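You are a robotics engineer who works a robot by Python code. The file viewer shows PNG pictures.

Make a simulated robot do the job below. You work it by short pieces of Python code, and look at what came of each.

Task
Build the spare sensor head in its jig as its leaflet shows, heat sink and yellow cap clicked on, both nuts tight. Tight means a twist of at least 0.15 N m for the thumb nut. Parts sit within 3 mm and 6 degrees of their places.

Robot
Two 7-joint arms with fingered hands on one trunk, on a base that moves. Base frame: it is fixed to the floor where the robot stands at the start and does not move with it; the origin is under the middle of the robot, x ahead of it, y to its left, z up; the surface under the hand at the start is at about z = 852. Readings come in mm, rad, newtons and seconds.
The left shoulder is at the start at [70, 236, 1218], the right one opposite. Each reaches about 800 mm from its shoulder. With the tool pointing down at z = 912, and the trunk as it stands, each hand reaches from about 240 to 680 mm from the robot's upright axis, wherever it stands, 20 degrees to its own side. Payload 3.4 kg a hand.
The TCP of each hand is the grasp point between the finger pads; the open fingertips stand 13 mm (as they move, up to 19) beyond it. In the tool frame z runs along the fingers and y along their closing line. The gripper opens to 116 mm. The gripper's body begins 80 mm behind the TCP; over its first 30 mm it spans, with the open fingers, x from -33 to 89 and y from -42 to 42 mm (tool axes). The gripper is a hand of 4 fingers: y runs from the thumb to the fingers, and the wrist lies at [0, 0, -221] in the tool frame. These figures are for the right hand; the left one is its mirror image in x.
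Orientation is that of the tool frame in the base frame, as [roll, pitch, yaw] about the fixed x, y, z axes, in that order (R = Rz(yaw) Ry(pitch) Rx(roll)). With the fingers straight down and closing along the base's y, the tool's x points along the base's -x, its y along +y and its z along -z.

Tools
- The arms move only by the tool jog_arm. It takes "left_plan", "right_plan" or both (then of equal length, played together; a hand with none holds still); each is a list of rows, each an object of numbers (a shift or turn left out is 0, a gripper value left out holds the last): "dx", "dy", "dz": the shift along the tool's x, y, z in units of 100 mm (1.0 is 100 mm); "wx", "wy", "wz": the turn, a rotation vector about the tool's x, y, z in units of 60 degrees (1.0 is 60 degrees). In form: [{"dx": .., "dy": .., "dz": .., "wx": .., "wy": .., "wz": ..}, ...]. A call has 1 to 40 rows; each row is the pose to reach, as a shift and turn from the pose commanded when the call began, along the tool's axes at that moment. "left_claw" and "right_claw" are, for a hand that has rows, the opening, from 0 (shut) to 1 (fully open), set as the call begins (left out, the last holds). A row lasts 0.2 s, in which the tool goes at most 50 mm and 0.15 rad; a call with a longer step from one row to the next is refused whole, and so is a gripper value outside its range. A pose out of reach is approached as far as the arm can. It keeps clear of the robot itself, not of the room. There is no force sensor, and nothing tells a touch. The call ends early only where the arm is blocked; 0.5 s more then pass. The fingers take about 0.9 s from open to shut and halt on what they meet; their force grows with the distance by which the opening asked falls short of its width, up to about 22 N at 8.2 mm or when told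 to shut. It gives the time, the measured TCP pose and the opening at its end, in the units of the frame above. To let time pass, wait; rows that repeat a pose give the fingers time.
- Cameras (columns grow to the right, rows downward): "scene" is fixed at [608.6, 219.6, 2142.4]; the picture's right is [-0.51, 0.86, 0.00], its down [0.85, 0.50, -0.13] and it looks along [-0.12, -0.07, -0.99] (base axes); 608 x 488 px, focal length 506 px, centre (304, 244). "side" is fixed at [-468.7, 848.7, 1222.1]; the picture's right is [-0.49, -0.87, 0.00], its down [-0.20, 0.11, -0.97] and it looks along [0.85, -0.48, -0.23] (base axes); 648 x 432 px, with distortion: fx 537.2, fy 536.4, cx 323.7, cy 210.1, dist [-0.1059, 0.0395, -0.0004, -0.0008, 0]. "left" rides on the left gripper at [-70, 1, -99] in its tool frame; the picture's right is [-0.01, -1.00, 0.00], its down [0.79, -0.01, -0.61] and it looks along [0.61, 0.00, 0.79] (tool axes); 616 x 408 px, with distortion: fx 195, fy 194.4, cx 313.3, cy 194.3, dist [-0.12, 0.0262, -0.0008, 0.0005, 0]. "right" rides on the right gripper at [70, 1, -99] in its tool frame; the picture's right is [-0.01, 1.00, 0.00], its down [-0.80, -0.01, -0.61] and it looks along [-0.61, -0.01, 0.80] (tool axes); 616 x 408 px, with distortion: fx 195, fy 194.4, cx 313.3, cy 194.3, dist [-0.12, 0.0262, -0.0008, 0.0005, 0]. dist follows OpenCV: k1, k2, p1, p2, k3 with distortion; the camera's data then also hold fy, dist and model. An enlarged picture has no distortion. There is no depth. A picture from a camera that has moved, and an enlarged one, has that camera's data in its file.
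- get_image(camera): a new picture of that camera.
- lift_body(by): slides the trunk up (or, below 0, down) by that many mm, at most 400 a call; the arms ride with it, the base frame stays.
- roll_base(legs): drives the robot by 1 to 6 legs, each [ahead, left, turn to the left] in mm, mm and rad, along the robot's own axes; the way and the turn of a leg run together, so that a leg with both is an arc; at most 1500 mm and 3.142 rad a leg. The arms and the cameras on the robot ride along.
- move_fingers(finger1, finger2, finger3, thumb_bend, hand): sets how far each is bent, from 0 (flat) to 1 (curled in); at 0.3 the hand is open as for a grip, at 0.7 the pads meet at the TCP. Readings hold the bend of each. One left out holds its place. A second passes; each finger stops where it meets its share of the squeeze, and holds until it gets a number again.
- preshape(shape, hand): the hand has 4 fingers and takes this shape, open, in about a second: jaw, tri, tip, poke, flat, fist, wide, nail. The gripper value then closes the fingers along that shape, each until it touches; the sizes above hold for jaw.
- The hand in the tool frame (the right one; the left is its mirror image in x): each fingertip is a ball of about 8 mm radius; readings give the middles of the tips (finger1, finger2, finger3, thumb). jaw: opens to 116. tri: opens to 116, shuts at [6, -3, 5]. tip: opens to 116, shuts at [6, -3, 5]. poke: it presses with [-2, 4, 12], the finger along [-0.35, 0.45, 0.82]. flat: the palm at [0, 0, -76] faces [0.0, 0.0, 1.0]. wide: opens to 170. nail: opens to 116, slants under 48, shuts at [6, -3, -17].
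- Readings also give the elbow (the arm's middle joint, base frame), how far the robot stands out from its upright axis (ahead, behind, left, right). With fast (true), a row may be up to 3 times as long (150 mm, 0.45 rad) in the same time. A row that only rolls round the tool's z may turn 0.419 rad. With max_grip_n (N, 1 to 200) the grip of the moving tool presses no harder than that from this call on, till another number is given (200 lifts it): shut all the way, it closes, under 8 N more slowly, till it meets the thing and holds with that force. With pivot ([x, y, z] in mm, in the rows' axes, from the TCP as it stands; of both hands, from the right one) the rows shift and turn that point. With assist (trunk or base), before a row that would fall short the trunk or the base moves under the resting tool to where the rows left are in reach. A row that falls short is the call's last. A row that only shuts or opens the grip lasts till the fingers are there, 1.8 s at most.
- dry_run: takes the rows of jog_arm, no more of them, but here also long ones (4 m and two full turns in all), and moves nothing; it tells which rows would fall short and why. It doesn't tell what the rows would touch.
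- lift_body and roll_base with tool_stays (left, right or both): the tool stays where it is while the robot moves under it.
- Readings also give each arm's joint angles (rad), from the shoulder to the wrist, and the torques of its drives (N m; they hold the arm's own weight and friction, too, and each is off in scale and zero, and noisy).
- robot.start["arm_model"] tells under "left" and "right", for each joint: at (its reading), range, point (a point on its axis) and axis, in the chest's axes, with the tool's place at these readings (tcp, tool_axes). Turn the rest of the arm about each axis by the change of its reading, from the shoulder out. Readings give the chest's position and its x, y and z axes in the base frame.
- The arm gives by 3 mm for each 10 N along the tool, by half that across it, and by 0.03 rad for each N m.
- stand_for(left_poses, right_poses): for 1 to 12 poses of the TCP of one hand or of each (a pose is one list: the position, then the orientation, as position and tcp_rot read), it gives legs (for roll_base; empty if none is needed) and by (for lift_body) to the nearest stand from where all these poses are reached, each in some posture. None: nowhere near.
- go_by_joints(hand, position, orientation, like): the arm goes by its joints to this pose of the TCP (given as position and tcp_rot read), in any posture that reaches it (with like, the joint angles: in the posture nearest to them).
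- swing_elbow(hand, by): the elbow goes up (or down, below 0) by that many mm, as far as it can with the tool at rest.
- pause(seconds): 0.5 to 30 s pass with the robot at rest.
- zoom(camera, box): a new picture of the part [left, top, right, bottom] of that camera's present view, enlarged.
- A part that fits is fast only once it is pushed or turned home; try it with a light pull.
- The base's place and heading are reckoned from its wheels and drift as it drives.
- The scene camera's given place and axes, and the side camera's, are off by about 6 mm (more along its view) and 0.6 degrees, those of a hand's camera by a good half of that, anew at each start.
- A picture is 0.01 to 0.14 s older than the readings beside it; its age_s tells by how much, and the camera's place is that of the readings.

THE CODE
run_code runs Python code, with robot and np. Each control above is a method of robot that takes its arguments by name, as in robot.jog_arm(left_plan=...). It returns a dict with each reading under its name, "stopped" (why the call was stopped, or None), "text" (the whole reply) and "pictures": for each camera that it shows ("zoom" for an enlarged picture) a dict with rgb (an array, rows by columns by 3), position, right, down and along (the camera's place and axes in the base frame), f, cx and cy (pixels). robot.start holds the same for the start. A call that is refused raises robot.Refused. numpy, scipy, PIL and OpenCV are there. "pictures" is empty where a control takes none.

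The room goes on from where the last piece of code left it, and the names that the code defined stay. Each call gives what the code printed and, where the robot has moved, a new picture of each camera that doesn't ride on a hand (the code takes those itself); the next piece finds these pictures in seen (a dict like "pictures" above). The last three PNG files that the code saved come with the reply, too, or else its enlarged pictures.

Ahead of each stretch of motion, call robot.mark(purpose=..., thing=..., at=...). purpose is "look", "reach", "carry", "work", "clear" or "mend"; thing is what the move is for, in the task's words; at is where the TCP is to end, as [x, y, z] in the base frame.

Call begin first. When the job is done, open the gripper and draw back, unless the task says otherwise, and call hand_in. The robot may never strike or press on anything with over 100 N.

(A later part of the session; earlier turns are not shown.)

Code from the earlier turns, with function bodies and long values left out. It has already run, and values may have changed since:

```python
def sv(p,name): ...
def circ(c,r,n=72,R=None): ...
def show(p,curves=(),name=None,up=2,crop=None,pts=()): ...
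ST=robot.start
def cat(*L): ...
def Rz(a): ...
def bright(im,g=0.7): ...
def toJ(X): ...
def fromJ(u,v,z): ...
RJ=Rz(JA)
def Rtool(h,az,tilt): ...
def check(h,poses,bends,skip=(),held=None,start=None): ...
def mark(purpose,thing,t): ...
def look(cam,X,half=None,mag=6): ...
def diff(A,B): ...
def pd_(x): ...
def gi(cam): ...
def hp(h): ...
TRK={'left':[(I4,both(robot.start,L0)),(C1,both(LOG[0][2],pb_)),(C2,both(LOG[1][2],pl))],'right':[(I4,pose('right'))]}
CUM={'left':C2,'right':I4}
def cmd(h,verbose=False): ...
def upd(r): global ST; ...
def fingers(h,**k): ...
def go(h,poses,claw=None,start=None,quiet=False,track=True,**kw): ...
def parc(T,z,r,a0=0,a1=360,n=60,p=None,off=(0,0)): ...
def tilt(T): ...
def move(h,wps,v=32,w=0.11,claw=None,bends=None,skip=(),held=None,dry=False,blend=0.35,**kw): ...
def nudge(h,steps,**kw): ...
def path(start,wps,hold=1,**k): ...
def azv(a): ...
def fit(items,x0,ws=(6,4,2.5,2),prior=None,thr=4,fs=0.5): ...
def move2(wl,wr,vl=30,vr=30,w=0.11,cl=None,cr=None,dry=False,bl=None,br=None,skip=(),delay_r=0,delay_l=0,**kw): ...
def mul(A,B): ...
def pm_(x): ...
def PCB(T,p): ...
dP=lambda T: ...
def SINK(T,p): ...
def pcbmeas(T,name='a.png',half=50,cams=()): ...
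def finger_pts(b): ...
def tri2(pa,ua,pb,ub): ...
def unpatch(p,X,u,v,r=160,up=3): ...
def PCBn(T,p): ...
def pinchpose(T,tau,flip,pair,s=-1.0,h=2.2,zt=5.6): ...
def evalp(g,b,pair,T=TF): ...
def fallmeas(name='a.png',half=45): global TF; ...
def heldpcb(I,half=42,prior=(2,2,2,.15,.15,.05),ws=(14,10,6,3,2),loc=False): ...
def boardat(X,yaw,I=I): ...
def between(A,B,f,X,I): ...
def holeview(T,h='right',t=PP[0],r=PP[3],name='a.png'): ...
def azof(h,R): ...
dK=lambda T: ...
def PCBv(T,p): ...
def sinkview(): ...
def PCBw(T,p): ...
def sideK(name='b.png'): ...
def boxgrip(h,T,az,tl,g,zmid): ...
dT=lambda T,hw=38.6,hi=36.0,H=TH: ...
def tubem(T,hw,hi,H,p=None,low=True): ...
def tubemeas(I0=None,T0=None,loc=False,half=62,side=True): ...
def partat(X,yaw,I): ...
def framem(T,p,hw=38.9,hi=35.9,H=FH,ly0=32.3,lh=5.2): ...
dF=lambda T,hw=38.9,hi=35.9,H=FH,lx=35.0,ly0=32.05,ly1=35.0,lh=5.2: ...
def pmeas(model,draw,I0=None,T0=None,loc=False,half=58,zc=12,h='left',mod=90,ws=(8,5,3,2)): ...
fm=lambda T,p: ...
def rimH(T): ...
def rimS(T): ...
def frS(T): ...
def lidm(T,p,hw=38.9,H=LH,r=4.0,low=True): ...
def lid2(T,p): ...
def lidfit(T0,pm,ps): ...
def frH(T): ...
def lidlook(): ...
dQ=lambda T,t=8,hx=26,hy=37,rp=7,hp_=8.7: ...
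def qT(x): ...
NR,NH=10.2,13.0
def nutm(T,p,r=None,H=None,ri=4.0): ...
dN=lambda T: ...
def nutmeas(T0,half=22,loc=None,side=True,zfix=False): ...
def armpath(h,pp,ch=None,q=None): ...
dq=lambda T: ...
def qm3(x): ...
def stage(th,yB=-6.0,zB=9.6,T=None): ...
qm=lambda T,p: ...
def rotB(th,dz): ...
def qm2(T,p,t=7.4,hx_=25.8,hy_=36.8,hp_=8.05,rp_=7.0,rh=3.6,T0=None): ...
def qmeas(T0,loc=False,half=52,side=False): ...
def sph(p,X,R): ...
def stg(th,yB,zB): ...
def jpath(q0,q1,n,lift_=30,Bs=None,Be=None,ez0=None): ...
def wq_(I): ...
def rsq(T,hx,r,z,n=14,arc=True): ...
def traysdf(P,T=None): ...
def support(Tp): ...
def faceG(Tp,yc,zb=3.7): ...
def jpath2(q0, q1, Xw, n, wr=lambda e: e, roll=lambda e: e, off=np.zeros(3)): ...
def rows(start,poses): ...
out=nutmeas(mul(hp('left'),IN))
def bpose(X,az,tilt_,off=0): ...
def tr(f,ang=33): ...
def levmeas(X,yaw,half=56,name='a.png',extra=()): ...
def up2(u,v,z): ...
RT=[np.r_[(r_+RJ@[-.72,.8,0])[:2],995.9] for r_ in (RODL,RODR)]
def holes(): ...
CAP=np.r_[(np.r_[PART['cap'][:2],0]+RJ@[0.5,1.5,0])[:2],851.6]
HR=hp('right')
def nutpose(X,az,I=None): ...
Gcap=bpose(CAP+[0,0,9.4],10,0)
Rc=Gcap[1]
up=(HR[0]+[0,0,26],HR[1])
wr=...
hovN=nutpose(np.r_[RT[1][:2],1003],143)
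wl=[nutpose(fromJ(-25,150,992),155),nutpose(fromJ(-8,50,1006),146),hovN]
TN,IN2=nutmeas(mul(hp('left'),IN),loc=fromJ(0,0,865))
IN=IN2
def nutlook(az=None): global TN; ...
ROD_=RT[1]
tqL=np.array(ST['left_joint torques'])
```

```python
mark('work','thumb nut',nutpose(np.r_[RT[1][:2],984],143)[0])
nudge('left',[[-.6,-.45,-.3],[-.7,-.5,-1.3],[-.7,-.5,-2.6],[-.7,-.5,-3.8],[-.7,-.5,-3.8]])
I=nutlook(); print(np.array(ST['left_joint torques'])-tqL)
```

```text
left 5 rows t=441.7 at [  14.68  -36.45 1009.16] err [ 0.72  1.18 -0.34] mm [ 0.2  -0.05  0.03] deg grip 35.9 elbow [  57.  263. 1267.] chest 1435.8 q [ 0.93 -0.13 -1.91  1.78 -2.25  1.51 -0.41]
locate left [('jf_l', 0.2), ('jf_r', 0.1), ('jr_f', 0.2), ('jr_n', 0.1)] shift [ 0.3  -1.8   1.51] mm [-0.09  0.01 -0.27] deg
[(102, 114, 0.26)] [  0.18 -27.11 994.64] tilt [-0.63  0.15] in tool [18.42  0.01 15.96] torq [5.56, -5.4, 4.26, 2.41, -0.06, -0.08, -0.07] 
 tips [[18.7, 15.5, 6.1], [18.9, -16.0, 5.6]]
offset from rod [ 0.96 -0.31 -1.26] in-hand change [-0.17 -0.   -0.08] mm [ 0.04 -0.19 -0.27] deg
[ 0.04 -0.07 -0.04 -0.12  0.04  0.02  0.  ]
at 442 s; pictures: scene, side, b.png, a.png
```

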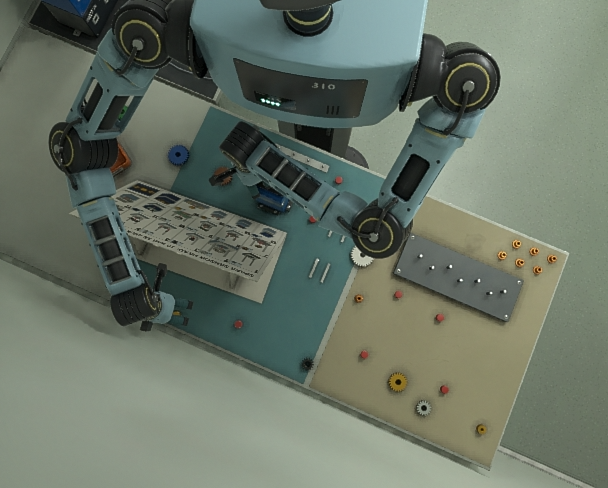

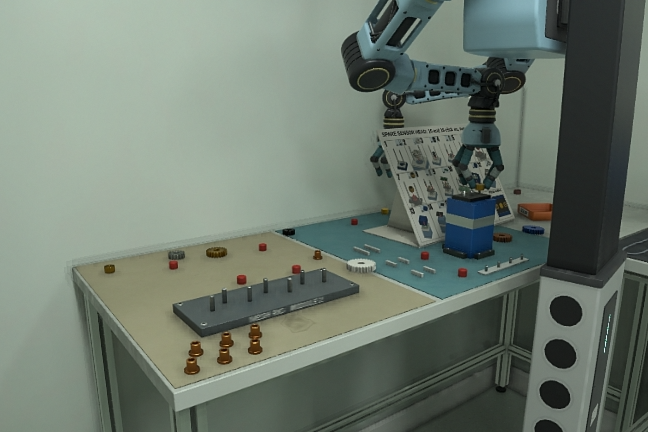

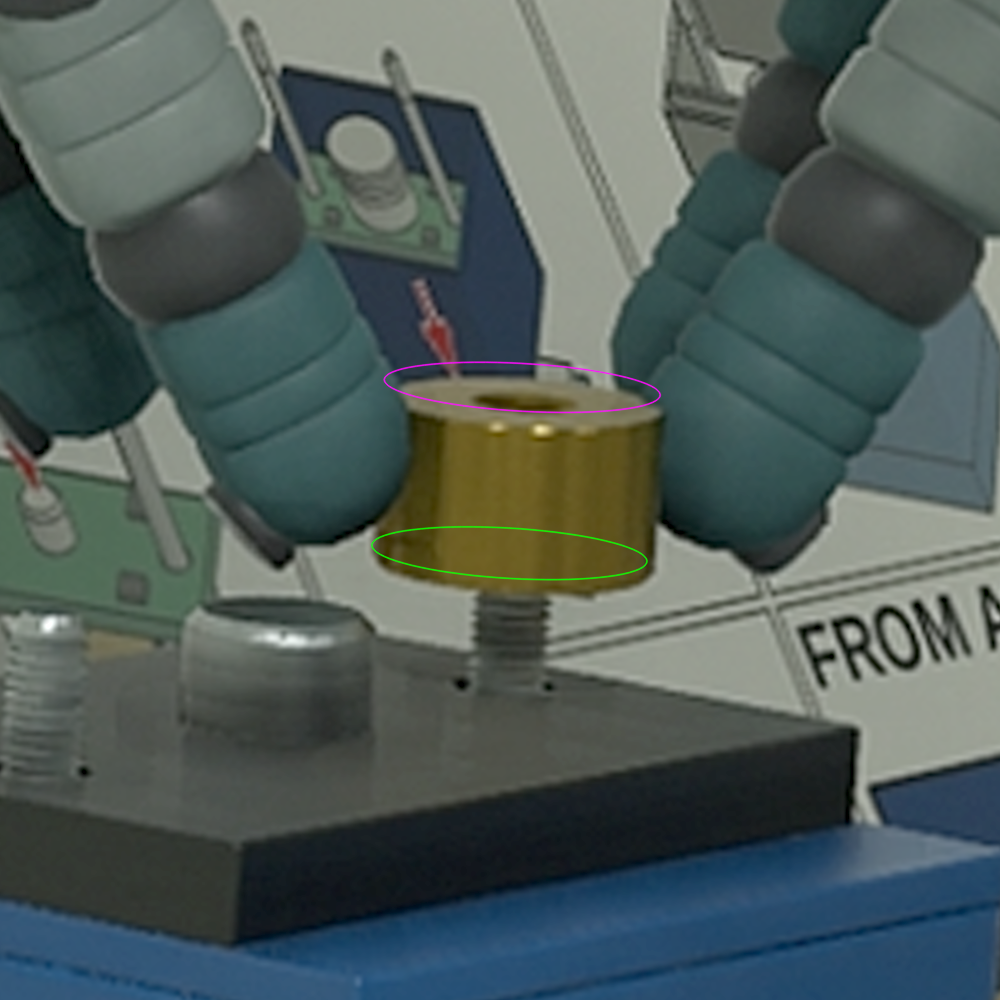

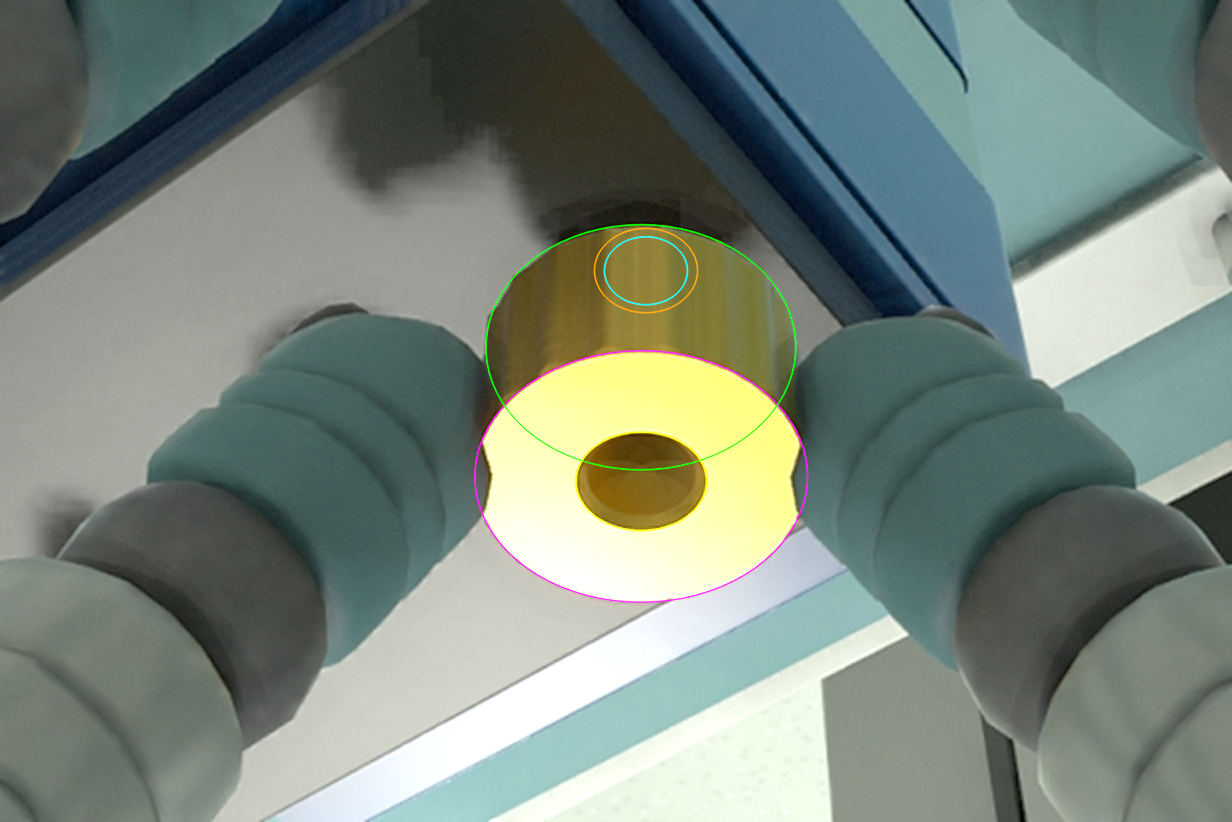

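```python
def sidez(T0):
    ps=look('side',T0[0]+[0,0,6]); 
    def m(x):
        T=(T0[0]+[0,0,x[0]]+azv(233)*x[1],RJ); return cat(parc(T,0.1,NR,-55,55,24,ps),parc(T,NH,4.0,n=20))
    x=fit([(ps,m)],np.array([-.9,0.]),ws=(6,4,2),thr=1.5); return T0[0][2]+x[0],x[1]
print(sidez(TN),fit.info)
for i in range(3):
    z0=TN[0][2]; nudge('left',[[-.15*(i==0),0,-1.6],[-.3*(i==0),0,-3.0],[-.3*(i==0),0,-3.0]],quiet=True)
    I=nutlook(); dtq=np.array(ST['left_joint torques'])-tqL; print('   down',round(z0-TN[0][2],2),dtq,sidez(TN))
    if z0-TN[0][2]<2.0 or abs(dtq[3])>0.7: break
```

```text
(np.float64(993.3179576161015), np.float64(0.5626013919948238)) [(43, 44, 0.3)]
locate left [('jf_l', 0.1), ('jf_r', 0.3), ('jr_f', 0.2), ('jr_n', 0.2)] shift [ 0.3  -1.07  1.05] mm [-0.08  0.03 -0.29] deg
[(104, 114, 0.26)] [ -0.67 -27.1  991.53] tilt [-1.79  0.98] in tool [18.07  0.02 15.86] torq [5.42, -5.3, 4.35, 2.62, 0.05, -0.08, -0.09] 
 tips [[18.7, 15.5, 6.1], [18.9, -16.0, 5.6]]
offset from rod [ 0.11 -0.3  -4.37] in-hand change [-0.51  0.01 -0.18] mm [ 0.01 -1.62 -0.3 ] deg
   down 3.11 [-0.1   0.03  0.05  0.09  0.15  0.02 -0.02] (np.float64(990.1466746531454), np.float64(0.5707340139124549))
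locate left [('jf_l', 0.1), ('jf_r', 0.2), ('jr_f', 0.2), ('jr_n', 0.2)] shift [-0.36 -1.33  1.56] mm [-0.08  0.04 -0.25] deg
[(105, 114, 0.26)] [ -0.15 -27.08 989.41] tilt [0.08 0.11] in tool [18.35  0.16 15.09] torq [5.08, -5.01, 3.8, 2.27, 0.12, -0.22, -0.07] 
 tips [[18.7, 15.5, 6.1], [18.9, -16.0, 5.6]]
offset from rod [ 0.64 -0.27 -6.49] in-hand change [-0.23  0.15 -0.95] mm [ 0.46  0.38 -0.25] deg
   down 2.12 [-0.44  0.32 -0.5  -0.26  0.22 -0.12  0.  ] (np.float64(988.2058259464151), np.float64(0.3388812599681006))
locate left [('jf_l', 0.1), ('jf_r', 0.3), ('jr_f', 0.2), ('jr_n', 0.2)] shift [ 0.8  -2.    1.03] mm [-0.1   0.02 -0.21] deg
[(110, 114, 0.26)] [ -0.25 -27.08 989.27] tilt [0.09 0.12] in tool [18.17  0.16 14.18] torq [4.69, -3.07, 2.38, 1.61, 0.2, -0.06, -0.08] 
 tips [[18.7, 15.5, 6.1], [18.9, -16.0, 5.6]]
offset from rod [ 0.54 -0.28 -6.63] in-hand change [-0.41  0.15 -1.86] mm [ 0.45  0.28 -0.21] deg
   down 0.15 [-0.83  2.26 -1.92 -0.92  0.3   0.04 -0.01] (np.float64(988.2017969625692), np.float64(0.2727337298976103))
at 444 s; pictures: scene, side, b.png, a.png
```

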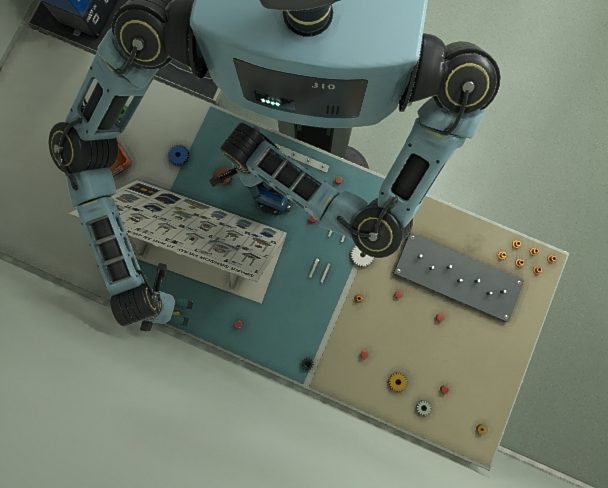

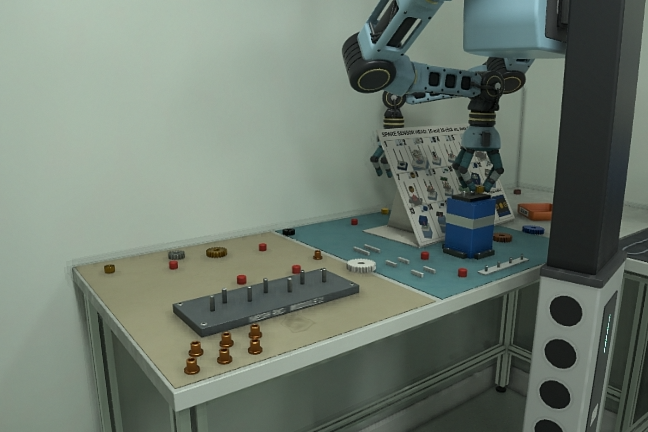

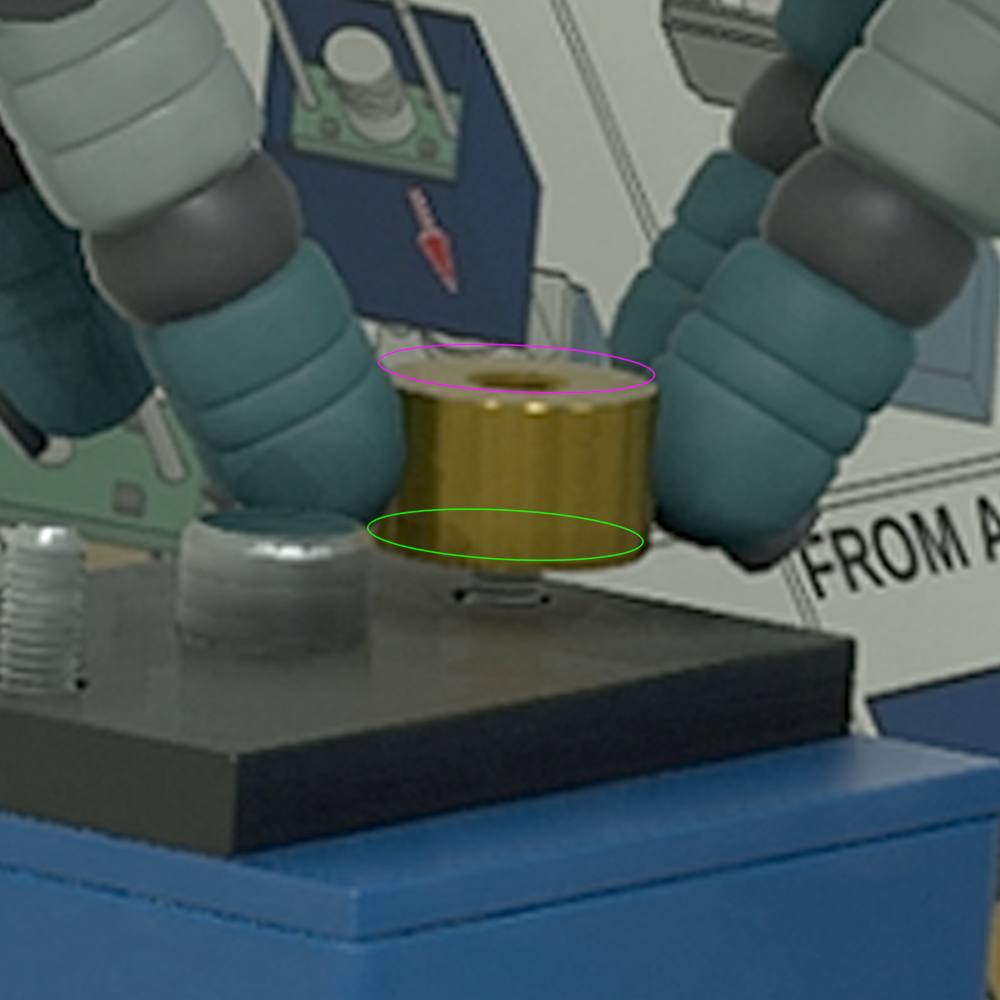

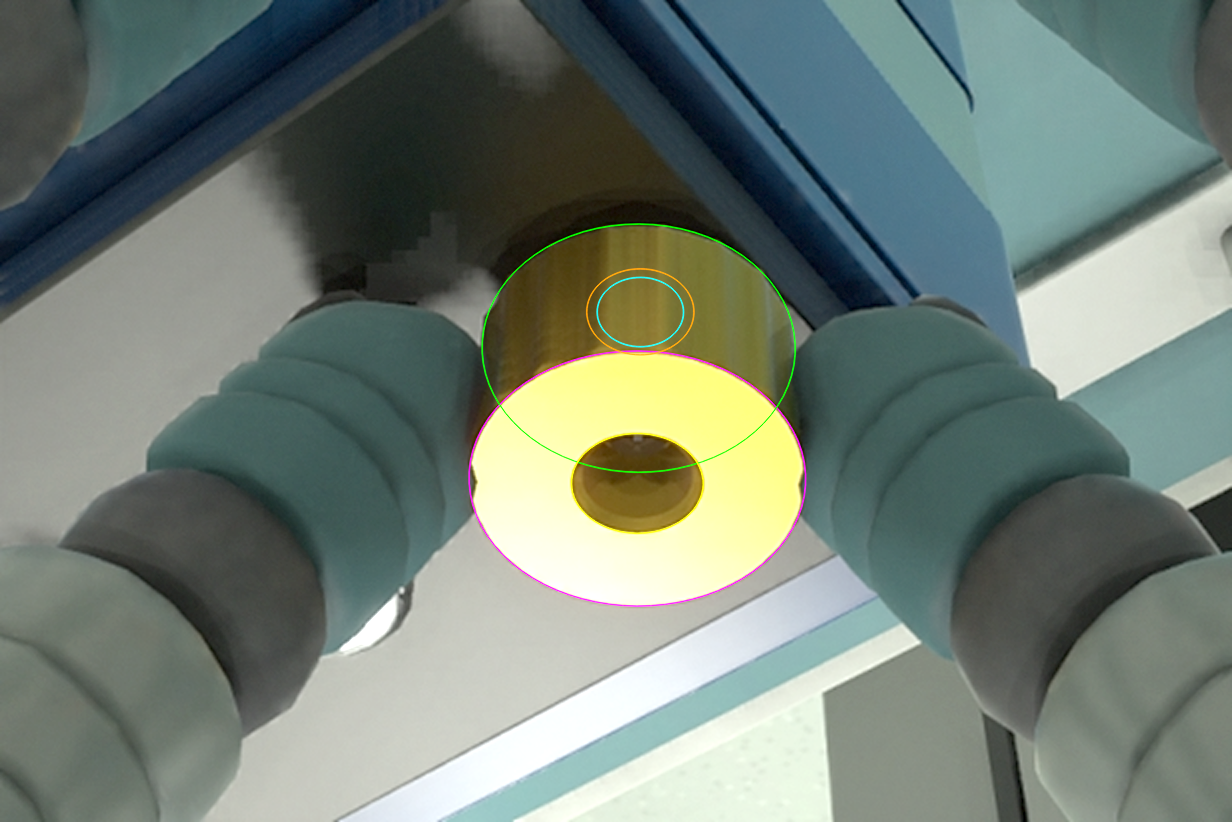

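```python
PIV=np.array([18.3,0.1,0.])
def twist(ang,dz0=0,dz1=0,step=8.0,dxy=(0,0),quiet=True,hold=1):
    C=cmd('left'); c=C[0]+C[1]@(PIV+[0,0,8]); n=int(np.ceil(abs(ang)/step))+1; pp=[]
    w=np.ones(n); w[0]=w[-1]=.5; f=np.cumsum(w)/w.sum()
    for k,s in enumerate(f):
        Rr=Rz(np.radians(ang*s)); pp.append((c+Rr@(C[0]-c)+[0,0,dz0*min(1,(k+1)/2)+dz1*s]+RJ@[dxy[0]*s,dxy[1]*s,0],Rr@C[1]))
    go('left',pp+[pp[-1]]*hold,start=C,quiet=quiet); print('t',ST['time_s'],'az %.1f'%azof('left',hp('left')[1]) if False else '',ST['left_joint angles'],'torq',ST['left_joint torques'],ST['left_bend'])
IN=I
twist(-106,dz0=1.6,dz1=-0.4)
I=nutlook(); print(sidez(TN))
```

```text
t 447.5  [1.103, -0.237, -2.079, 1.82, -2.129, 1.349, -2.059] torq [5.49, -4.41, 4.13, 1.56, 0.21, -0.44, -0.1] [0.58, 0.64, 0.65, 0.59]
locate left [('jn_r', 0.2), ('jr_f', 0.3), ('jr_n', 0.1)] shift [ 0.25 -2.65  1.38] mm [-0.05  0.01 -0.16] deg
[(113, 114, 0.34)] [ -1.29 -26.98 989.06] tilt [0.11 0.09] in tool [18.55  0.34 13.88] torq [5.49, -4.41, 4.13, 1.56, 0.21, -0.44, -0.1] 
 tips [[20.0, 16.9, 5.9], [18.9, -16.0, 5.6]]
offset from rod [-0.5  -0.17 -6.84] in-hand change [ 0.38  0.18 -0.3 ] mm [-0.06 -0.38 -0.17] deg
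(np.float64(987.9984448434583), np.float64(-0.40404694457986773))
at 447 s; pictures: scene, side, b.png, a.png
```

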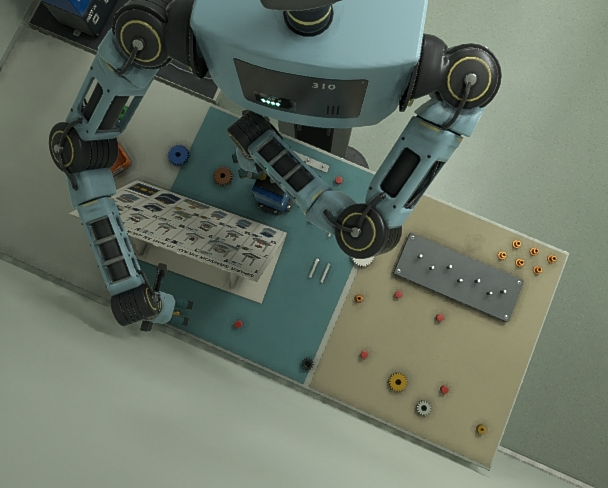

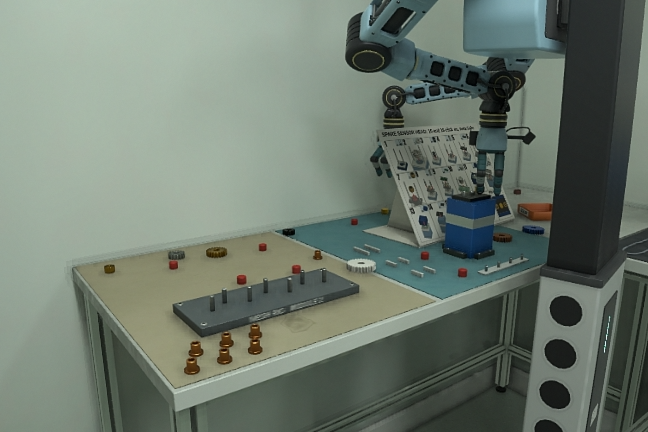

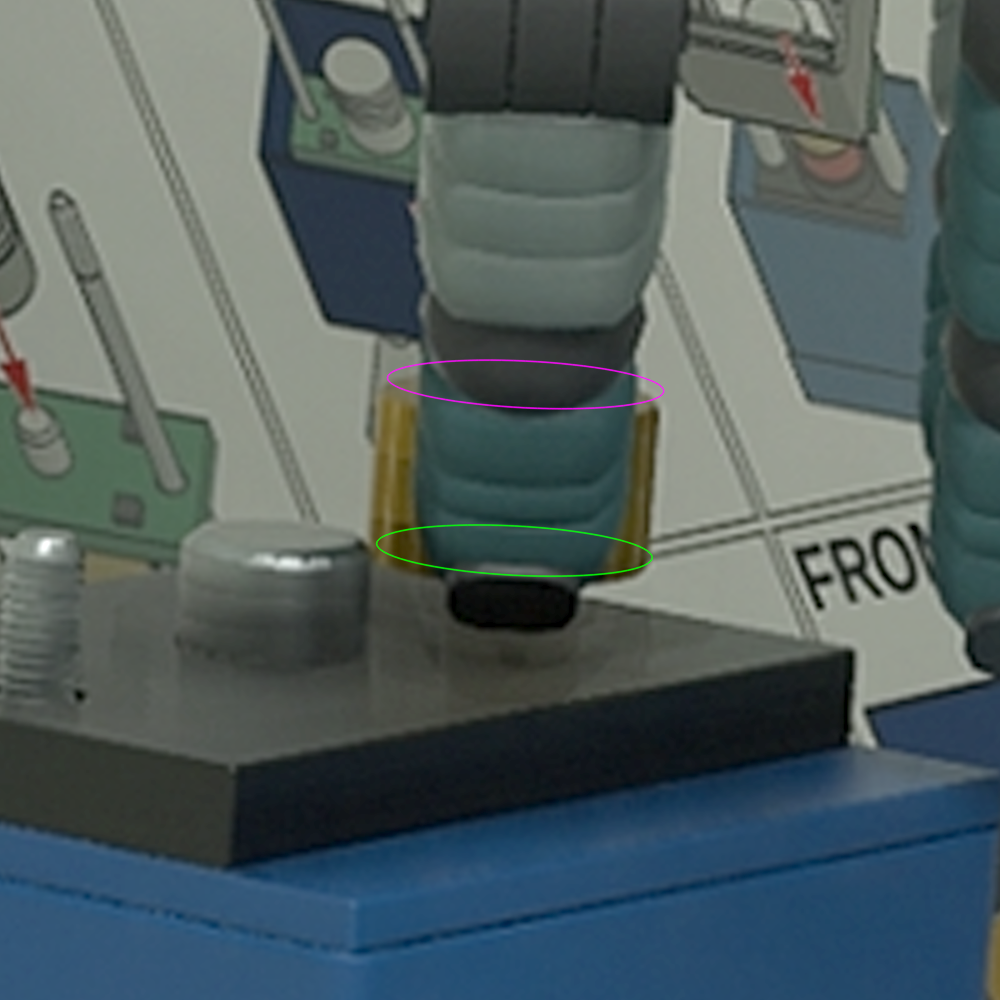

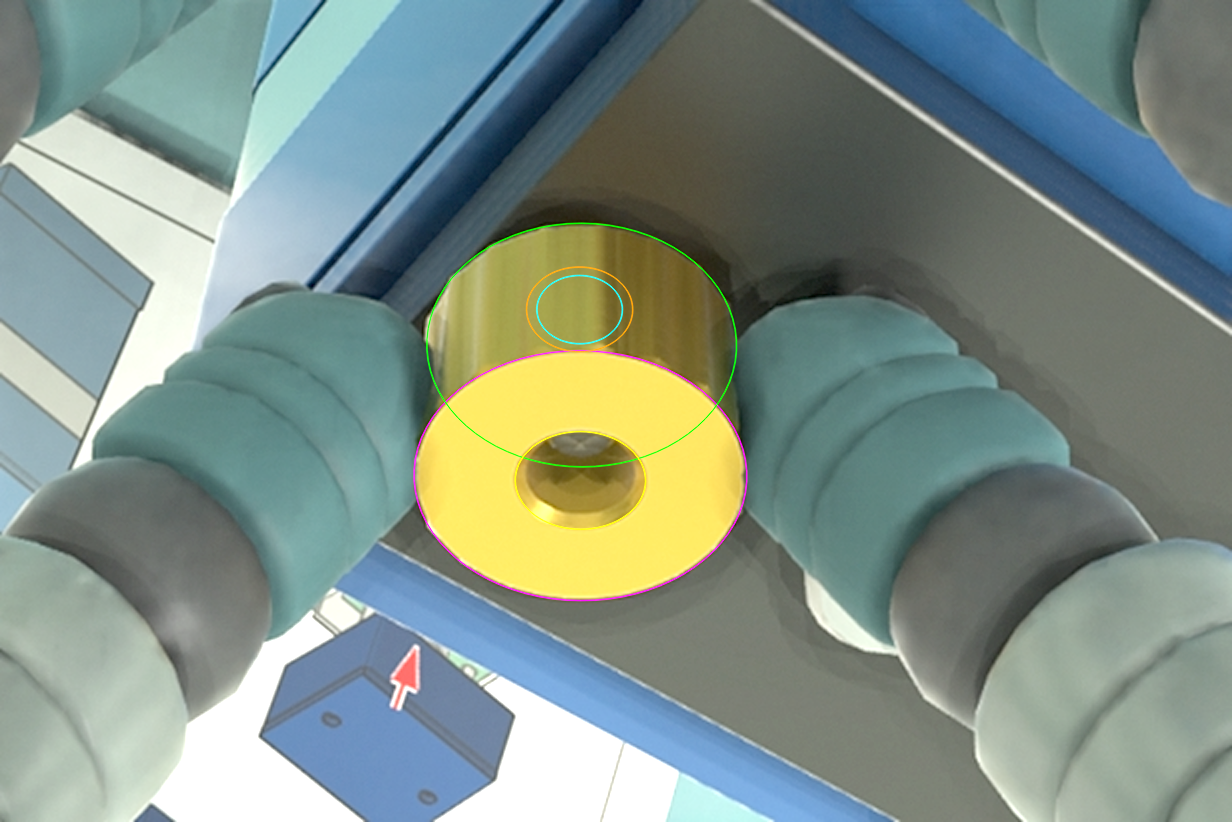

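```python
import inspect
print(ST['text'])
ps=look('side',TN[0]+[0,0,6]); sv(bright(ps['rgb']),'a.png')
p=gi('left'); sv(p['rgb'],'b.png')
p=gi('side'); sv(p['rgb'],'c.png')
```

```text
time_s: 447.5
left_position: [372.1, -48.4, 1002.0]
left_tcp_rot: [3.138, -0.004, 0.776]
left_grip_width: 35.9
left_shape: fingers
left_bend: [0.58, 0.64, 0.65, 0.59]
left_fingertips: [[-18.6, 25.9, 4.0], [20.0, 16.9, 5.9], [18.9, -16.0, 5.6], [-18.5, -25.7, 5.4]]
left_joint angles: [1.103, -0.237, -2.079, 1.82, -2.129, 1.349, -2.059]
left_joint torques: [5.49, -4.41, 4.13, 1.56, 0.21, -0.44, -0.1]
left_elbow: [434.3, 237.6, 1308.4]
right_position: [762.6, -67.9, 969.2]
right_tcp_rot: [-3.14, 0.004, -2.837]
right_grip_width: 55.9
right_shape: nail
right_bend: [0.52, 0.53, 0.52, 0.48]
right_fingertips: [[19.0, 35.5, -9.1], [-18.6, 35.6, -8.5], [-19.8, -34.8, -9.4], [17.8, -34.8, -8.8]]
right_joint angles: [0.661, 0.653, -0.955, 1.342, -2.234, 1.388, 2.157]
right_joint torques: [10.85, 4.2, 4.52, 3.25, -0.09, -0.04, -0.11]
right_elbow: [556.4, -284.8, 1264.6]
left joints allow a turn about the tool's z of: [1.047, -5.585]
trunk travel left (down, up): [-942.0, -3.0]
robot x, y, heading: [210.5, -4.3, 0.366]
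stands out: [544.0, 263.0, 298.0, 461.0]
chest position: [210.9, -6.7, 1435.6]
chest axes: [[0.9341, 0.3569, -0.0023], [-0.3569, 0.9342, 0.0011], [0.0025, -0.0002, 1.0]]
at 447 s; pictures: a.png, b.png, c.png
```

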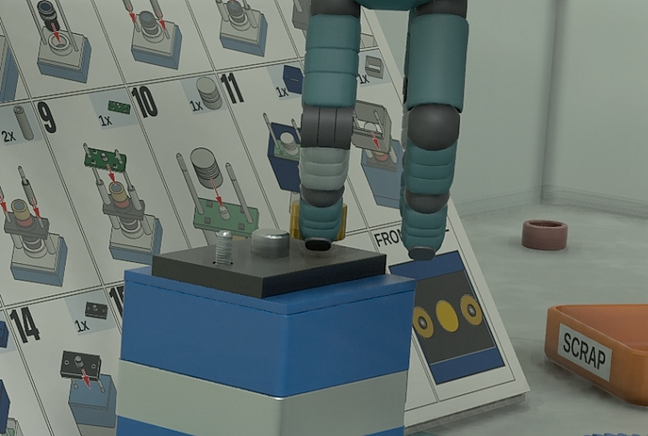

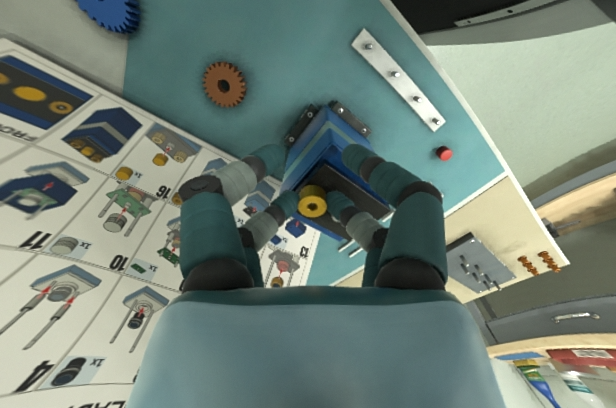

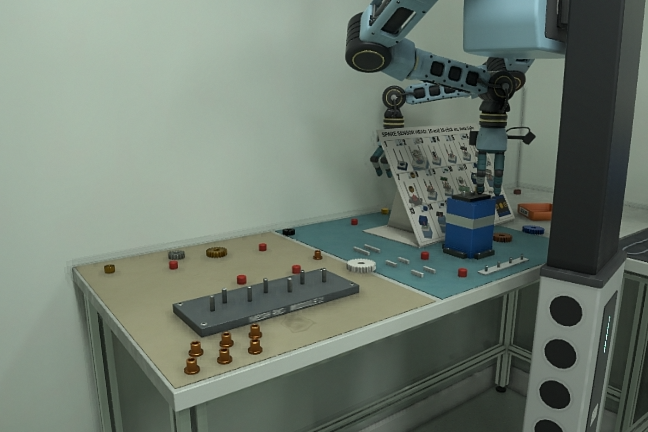

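```python
mark('work','brass thumb nut',hp('left')[0])
fingers('left',finger2=0.605,finger3=0.605,finger1=0.685,thumb_bend=0.685)
print(ST['left_joint torques'],ST['left_position'])
I=nutlook(); print(sidez(TN)); print(I[0], toJ(hp('left')[0]), toJ(cmd('left')[0]))
```

```text
t 448.4 bend [0.67, 0.6, 0.6, 0.68] tips [[-18.6, 11.8, 4.3], [19.3, 23.0, 4.9], [18.4, -23.1, 4.7], [-19.1, -10.5, 5.9]] w 8.0
[5.75, -4.15, 4.77, 1.94, 0.02, -0.01, -0.04] [370.6, -49.5, 1001.1]
locate left [('jn_r', 0.2), ('jr_f', 0.2), ('jr_n', 0.0)] shift [ 0.29 -2.    0.73] mm [-0.04  0.01 -0.12] deg
[(113, 114, 0.36)] [ -1.4  -26.95 989.04] tilt [0.05 0.22] in tool [18.83  0.35 12.77] torq [5.75, -4.15, 4.77, 1.94, 0.02, -0.01, -0.04] 
 tips [[19.3, 23.0, 4.9], [18.4, -23.1, 4.7]]
offset from rod [-0.62 -0.14 -6.86] in-hand change [ 0.66  0.19 -1.41] mm [-0.2  -0.35 -0.12] deg
(np.float64(986.708444873471), np.float64(0.6557283455038713))
[18.83  0.35 12.77] [ -16.65  -38.05 1001.78] [ -15.71  -37.96 1002.68]
at 448 s; pictures: scene, side, b.png, a.png
```

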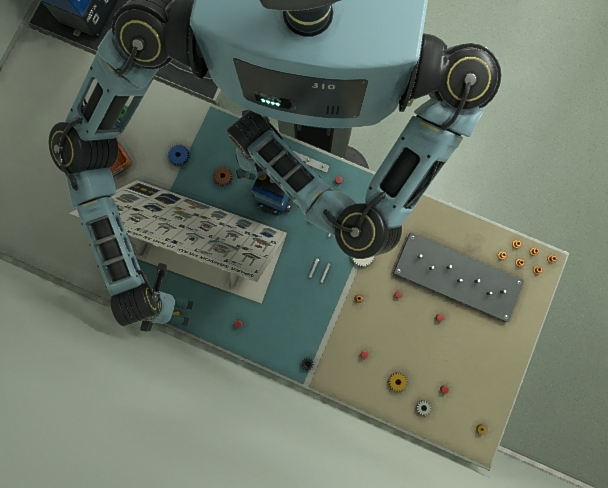

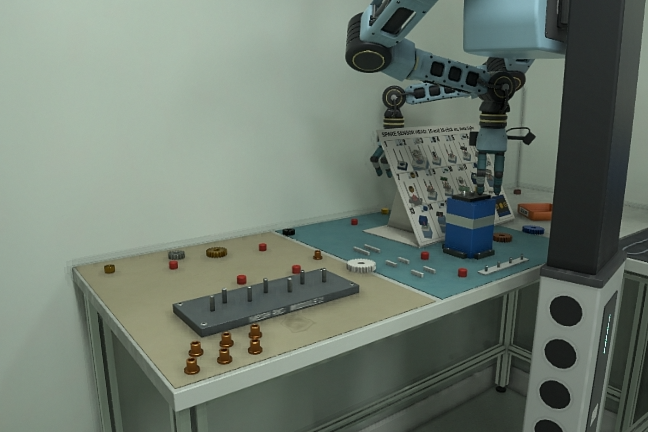

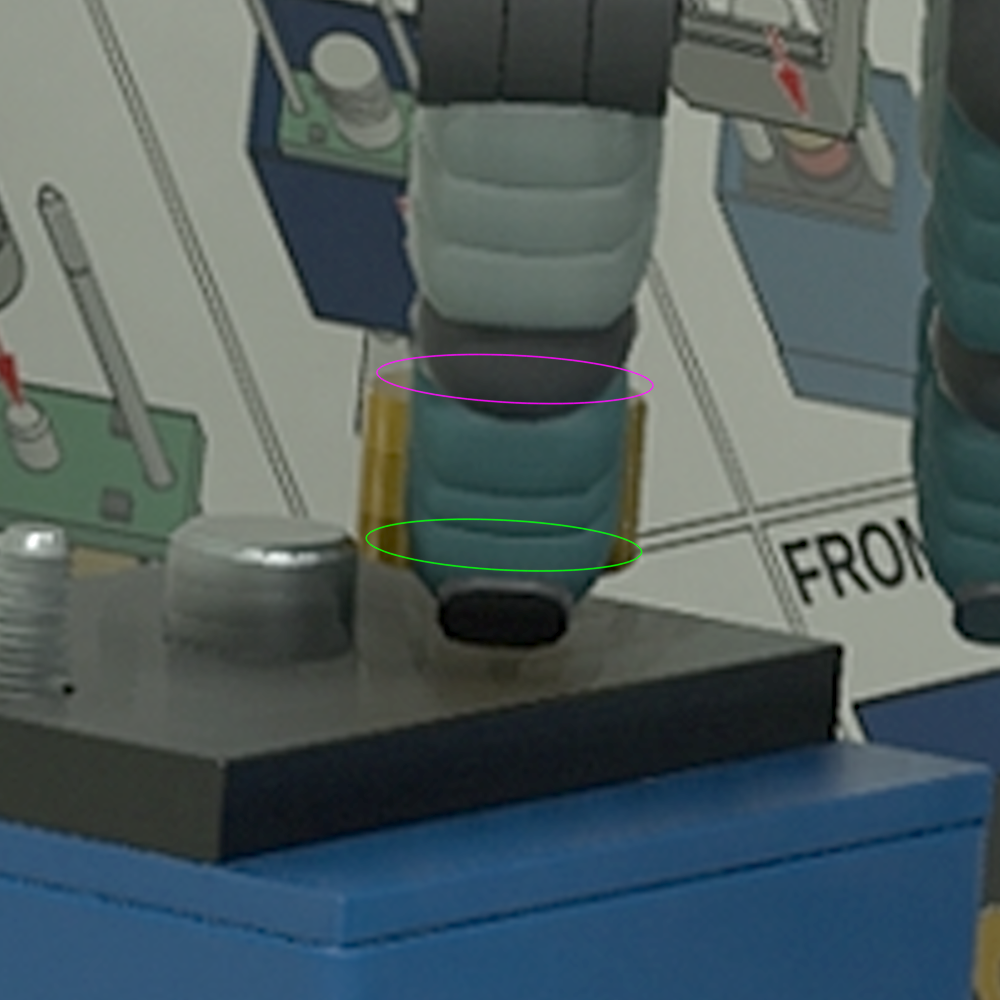

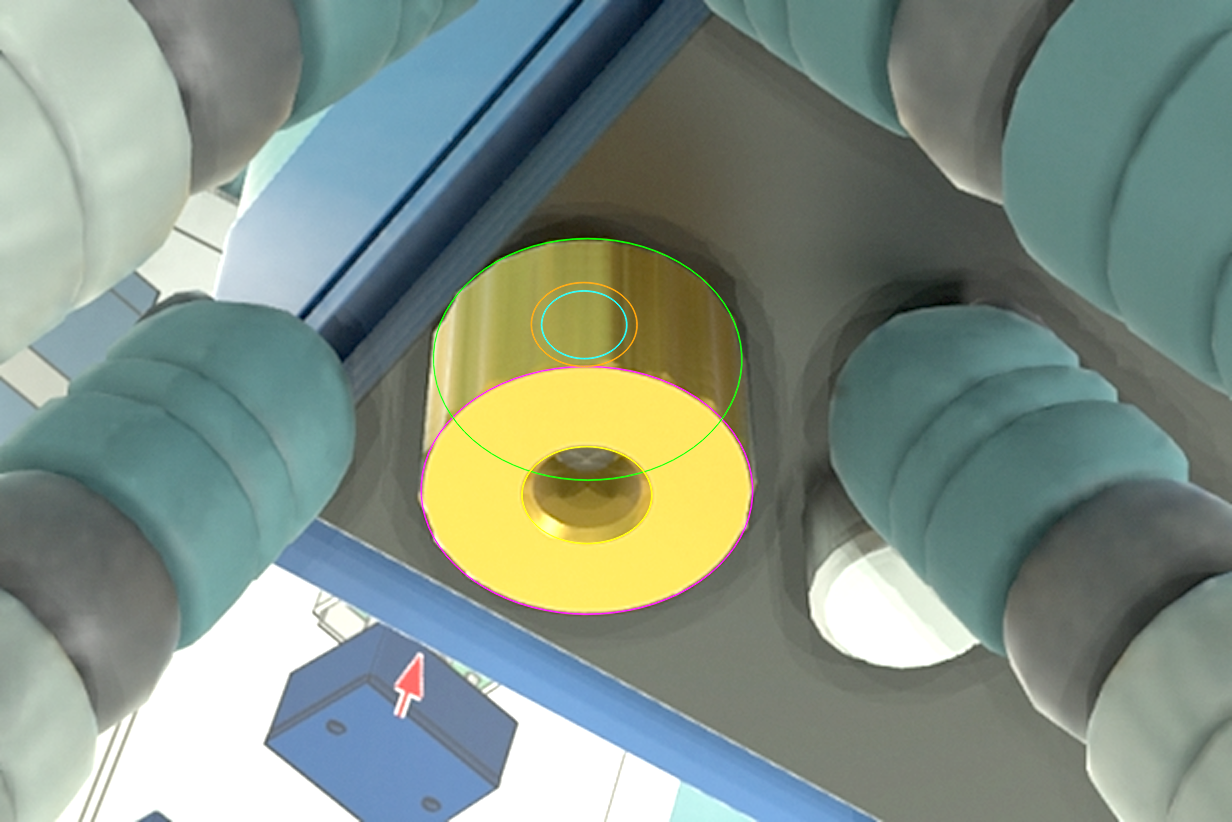

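```python
PIV=np.array([18.7,0.25,0.])
def prof(ang,step,ramp=1):
    n=int(np.ceil(abs(ang)/step))+ramp; w=np.ones(n)
    for k in range(ramp): w[k]=w[-1-k]=(k+1)/(ramp+1)
    return np.cumsum(w)/w.sum()*ang
def spinrows(angs,ds):
    # angs: deg, + = counter-clockwise seen from above; ds: shift of pivot in tool axes (mm)
    return [dict(dx=round(float(d[0])/100,5),dy=round(float(d[1])/100,5),dz=round(float(d[2])/100,5),wz=round(float(-a/60),5)) for a,d in zip(angs,ds)]
def spin(angs,ds,dry=False,h='left',**kw):
    rr=spinrows(angs,ds); pv=[float(a) for a in PIV]
    if dry: print(len(rr),robot.dry_run(**{h+'_plan':rr},pivot=pv)['text'][:500]); return
    r=upd(robot.jog_arm(**{h+'_plan':rr},pivot=pv,**kw))
    R=Rz(np.radians(-angs[-1])); D=(PIV+np.array(ds[-1],float)-R@PIV,R)
    CUM[h]=mul(CUM[h],D); T=hp(h)
    if r.get('stopped') or 'short' in r['text']: print(r['text'][:600]); TRK[h]=[]
    TRK[h].append((CUM[h],T))
    print(len(rr),'rows t',ST['time_s'],'pivot',toJ(T[0]+T[1]@PIV),'az %.1f'%azof(h,T[1]),'q',ST[h+'_joint angles'],'torq',ST[h+'_joint torques'],ST[h+'_bend'])
angs=np.r_[3,10,10+prof(280,18)]; ds=[[0,0,-3.5],[0,0,-6.4]]+[[0,0,-6.4]]*(len(angs)-2)
print(angs.round(0)); spin(angs,ds,dry=True)
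C=cmd('left'); print(tilt((C[0],C[1]@np.diag([1,-1,-1]))), azof('left',C[1]), C[1][:,2])
```

```text
[  3.  10.  19.  36.  54.  71.  89. 106. 124. 141. 159. 176. 194. 211. 229. 246. 264. 281. 290.]
19 every row is in reach
left fingertips at the last pose, as now bent (base frame): [[346.0, -31.0, 1002.0], [375.0, -57.0, 1002.0], [395.0, -16.0, 1002.0], [356.0, -10.0, 1002.0]]
[-0.06  0.19] 36.98354838010462 [ 0. -0. -1.]
at 448 s; pictures: scene, side
```

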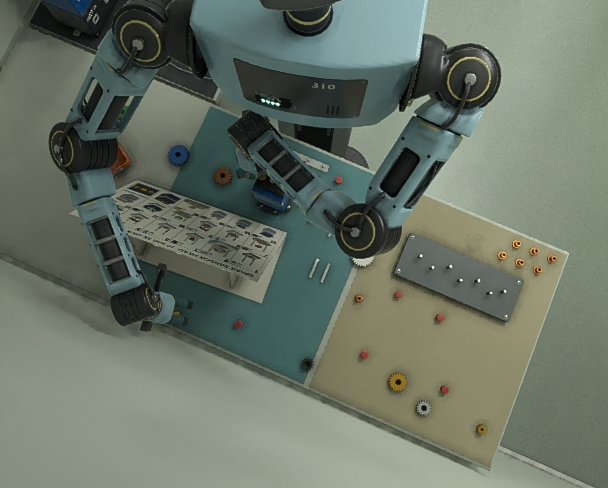

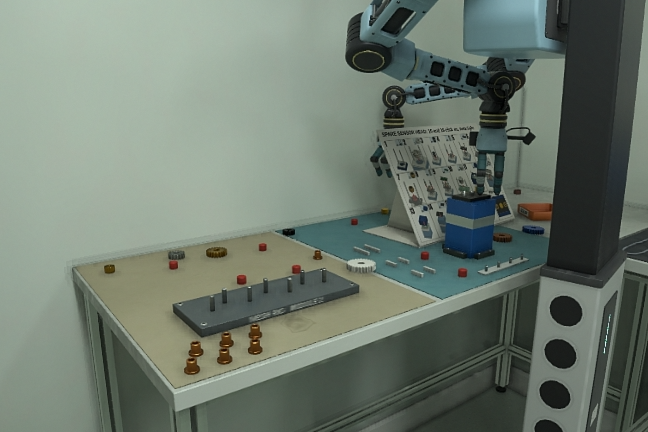

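```python
def back(ang,up,end,step=18,dxy=(0,0)):
    a=np.r_[3,11,11+prof(ang-22,step,0),ang-3,ang]; n=len(a)
    ds=[[0,0,-up*0.6]]+[[0,0,-up]]*(n-3)+[[dxy[0]/2,dxy[1]/2,-(up+end)/2],[dxy[0],dxy[1],-end]]
    spin(a,ds)
try: back(290,8.5,6.4)
except robot.Refused as e: print('refused',e)
```

```text
refused row 3 steps farther than a row can; nothing moved
at 448 s; pictures: scene, side
```

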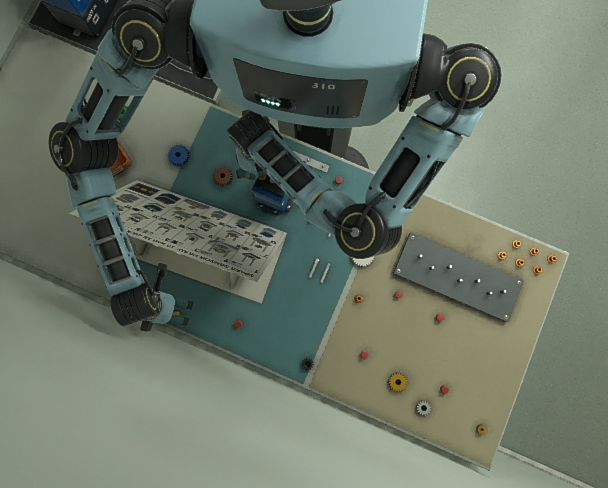

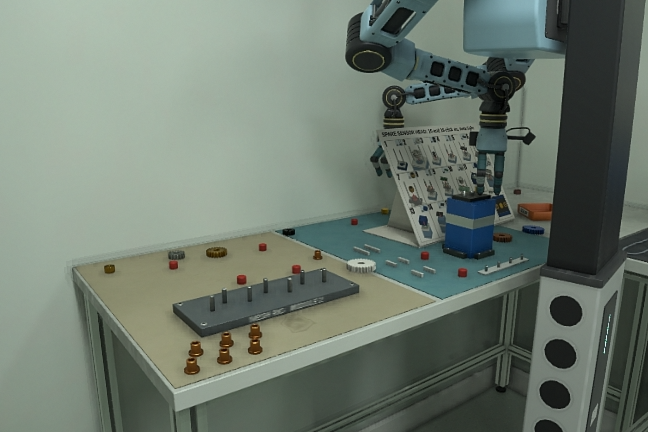

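```python
def back(ang,up,end,step=8.4,dxy=(0,0)):
    a=prof(ang,step,1); n=len(a)
    zz=np.interp(np.arange(n),[-1,1,n-4,n-1],[0,-up,-up,-end]); f=np.interp(np.arange(n),[0,n-1],[0,1])
    spin(a,[[dxy[0]*s,dxy[1]*s,z] for z,s in zip(zz,f)])
back(290,8.0,6.4)
I=nutlook(); print(sidez(TN)); print(I[0])
```

```text
36 rows t 456.1 pivot [   0.07  -24.3  1006.78] az 327.1 q [0.59, 0.038, -1.747, 1.913, -2.562, 1.719, 2.641] torq [3.87, -4.74, 2.77, 3.6, -0.05, -0.06, -0.01] [0.68, 0.6, 0.6, 0.68]
locate left [('jn_r', 0.0)] shift [-0.49 -2.66  0.18] mm [-0.05  0.02  0.01] deg
[(23, 114, 0.44)] [ -1.28 -23.88 991.4 ] tilt [0.66 0.03] in tool [16.57 -2.11 15.55] torq [3.87, -4.74, 2.77, 3.6, -0.05, -0.06, -0.01] 
 tips [[19.3, 23.0, 4.9], [18.4, -23.1, 4.7]]
offset from rod [-0.5   2.92 -4.5 ] in-hand change [-1.6  -2.26  1.37] mm [-0.23 -0.8   0.  ] deg
(np.float64(988.5683011331992), np.float64(0.6714757876127376))
[16.57 -2.11 15.55]
at 456 s; pictures: scene, side, b.png, a.png
```

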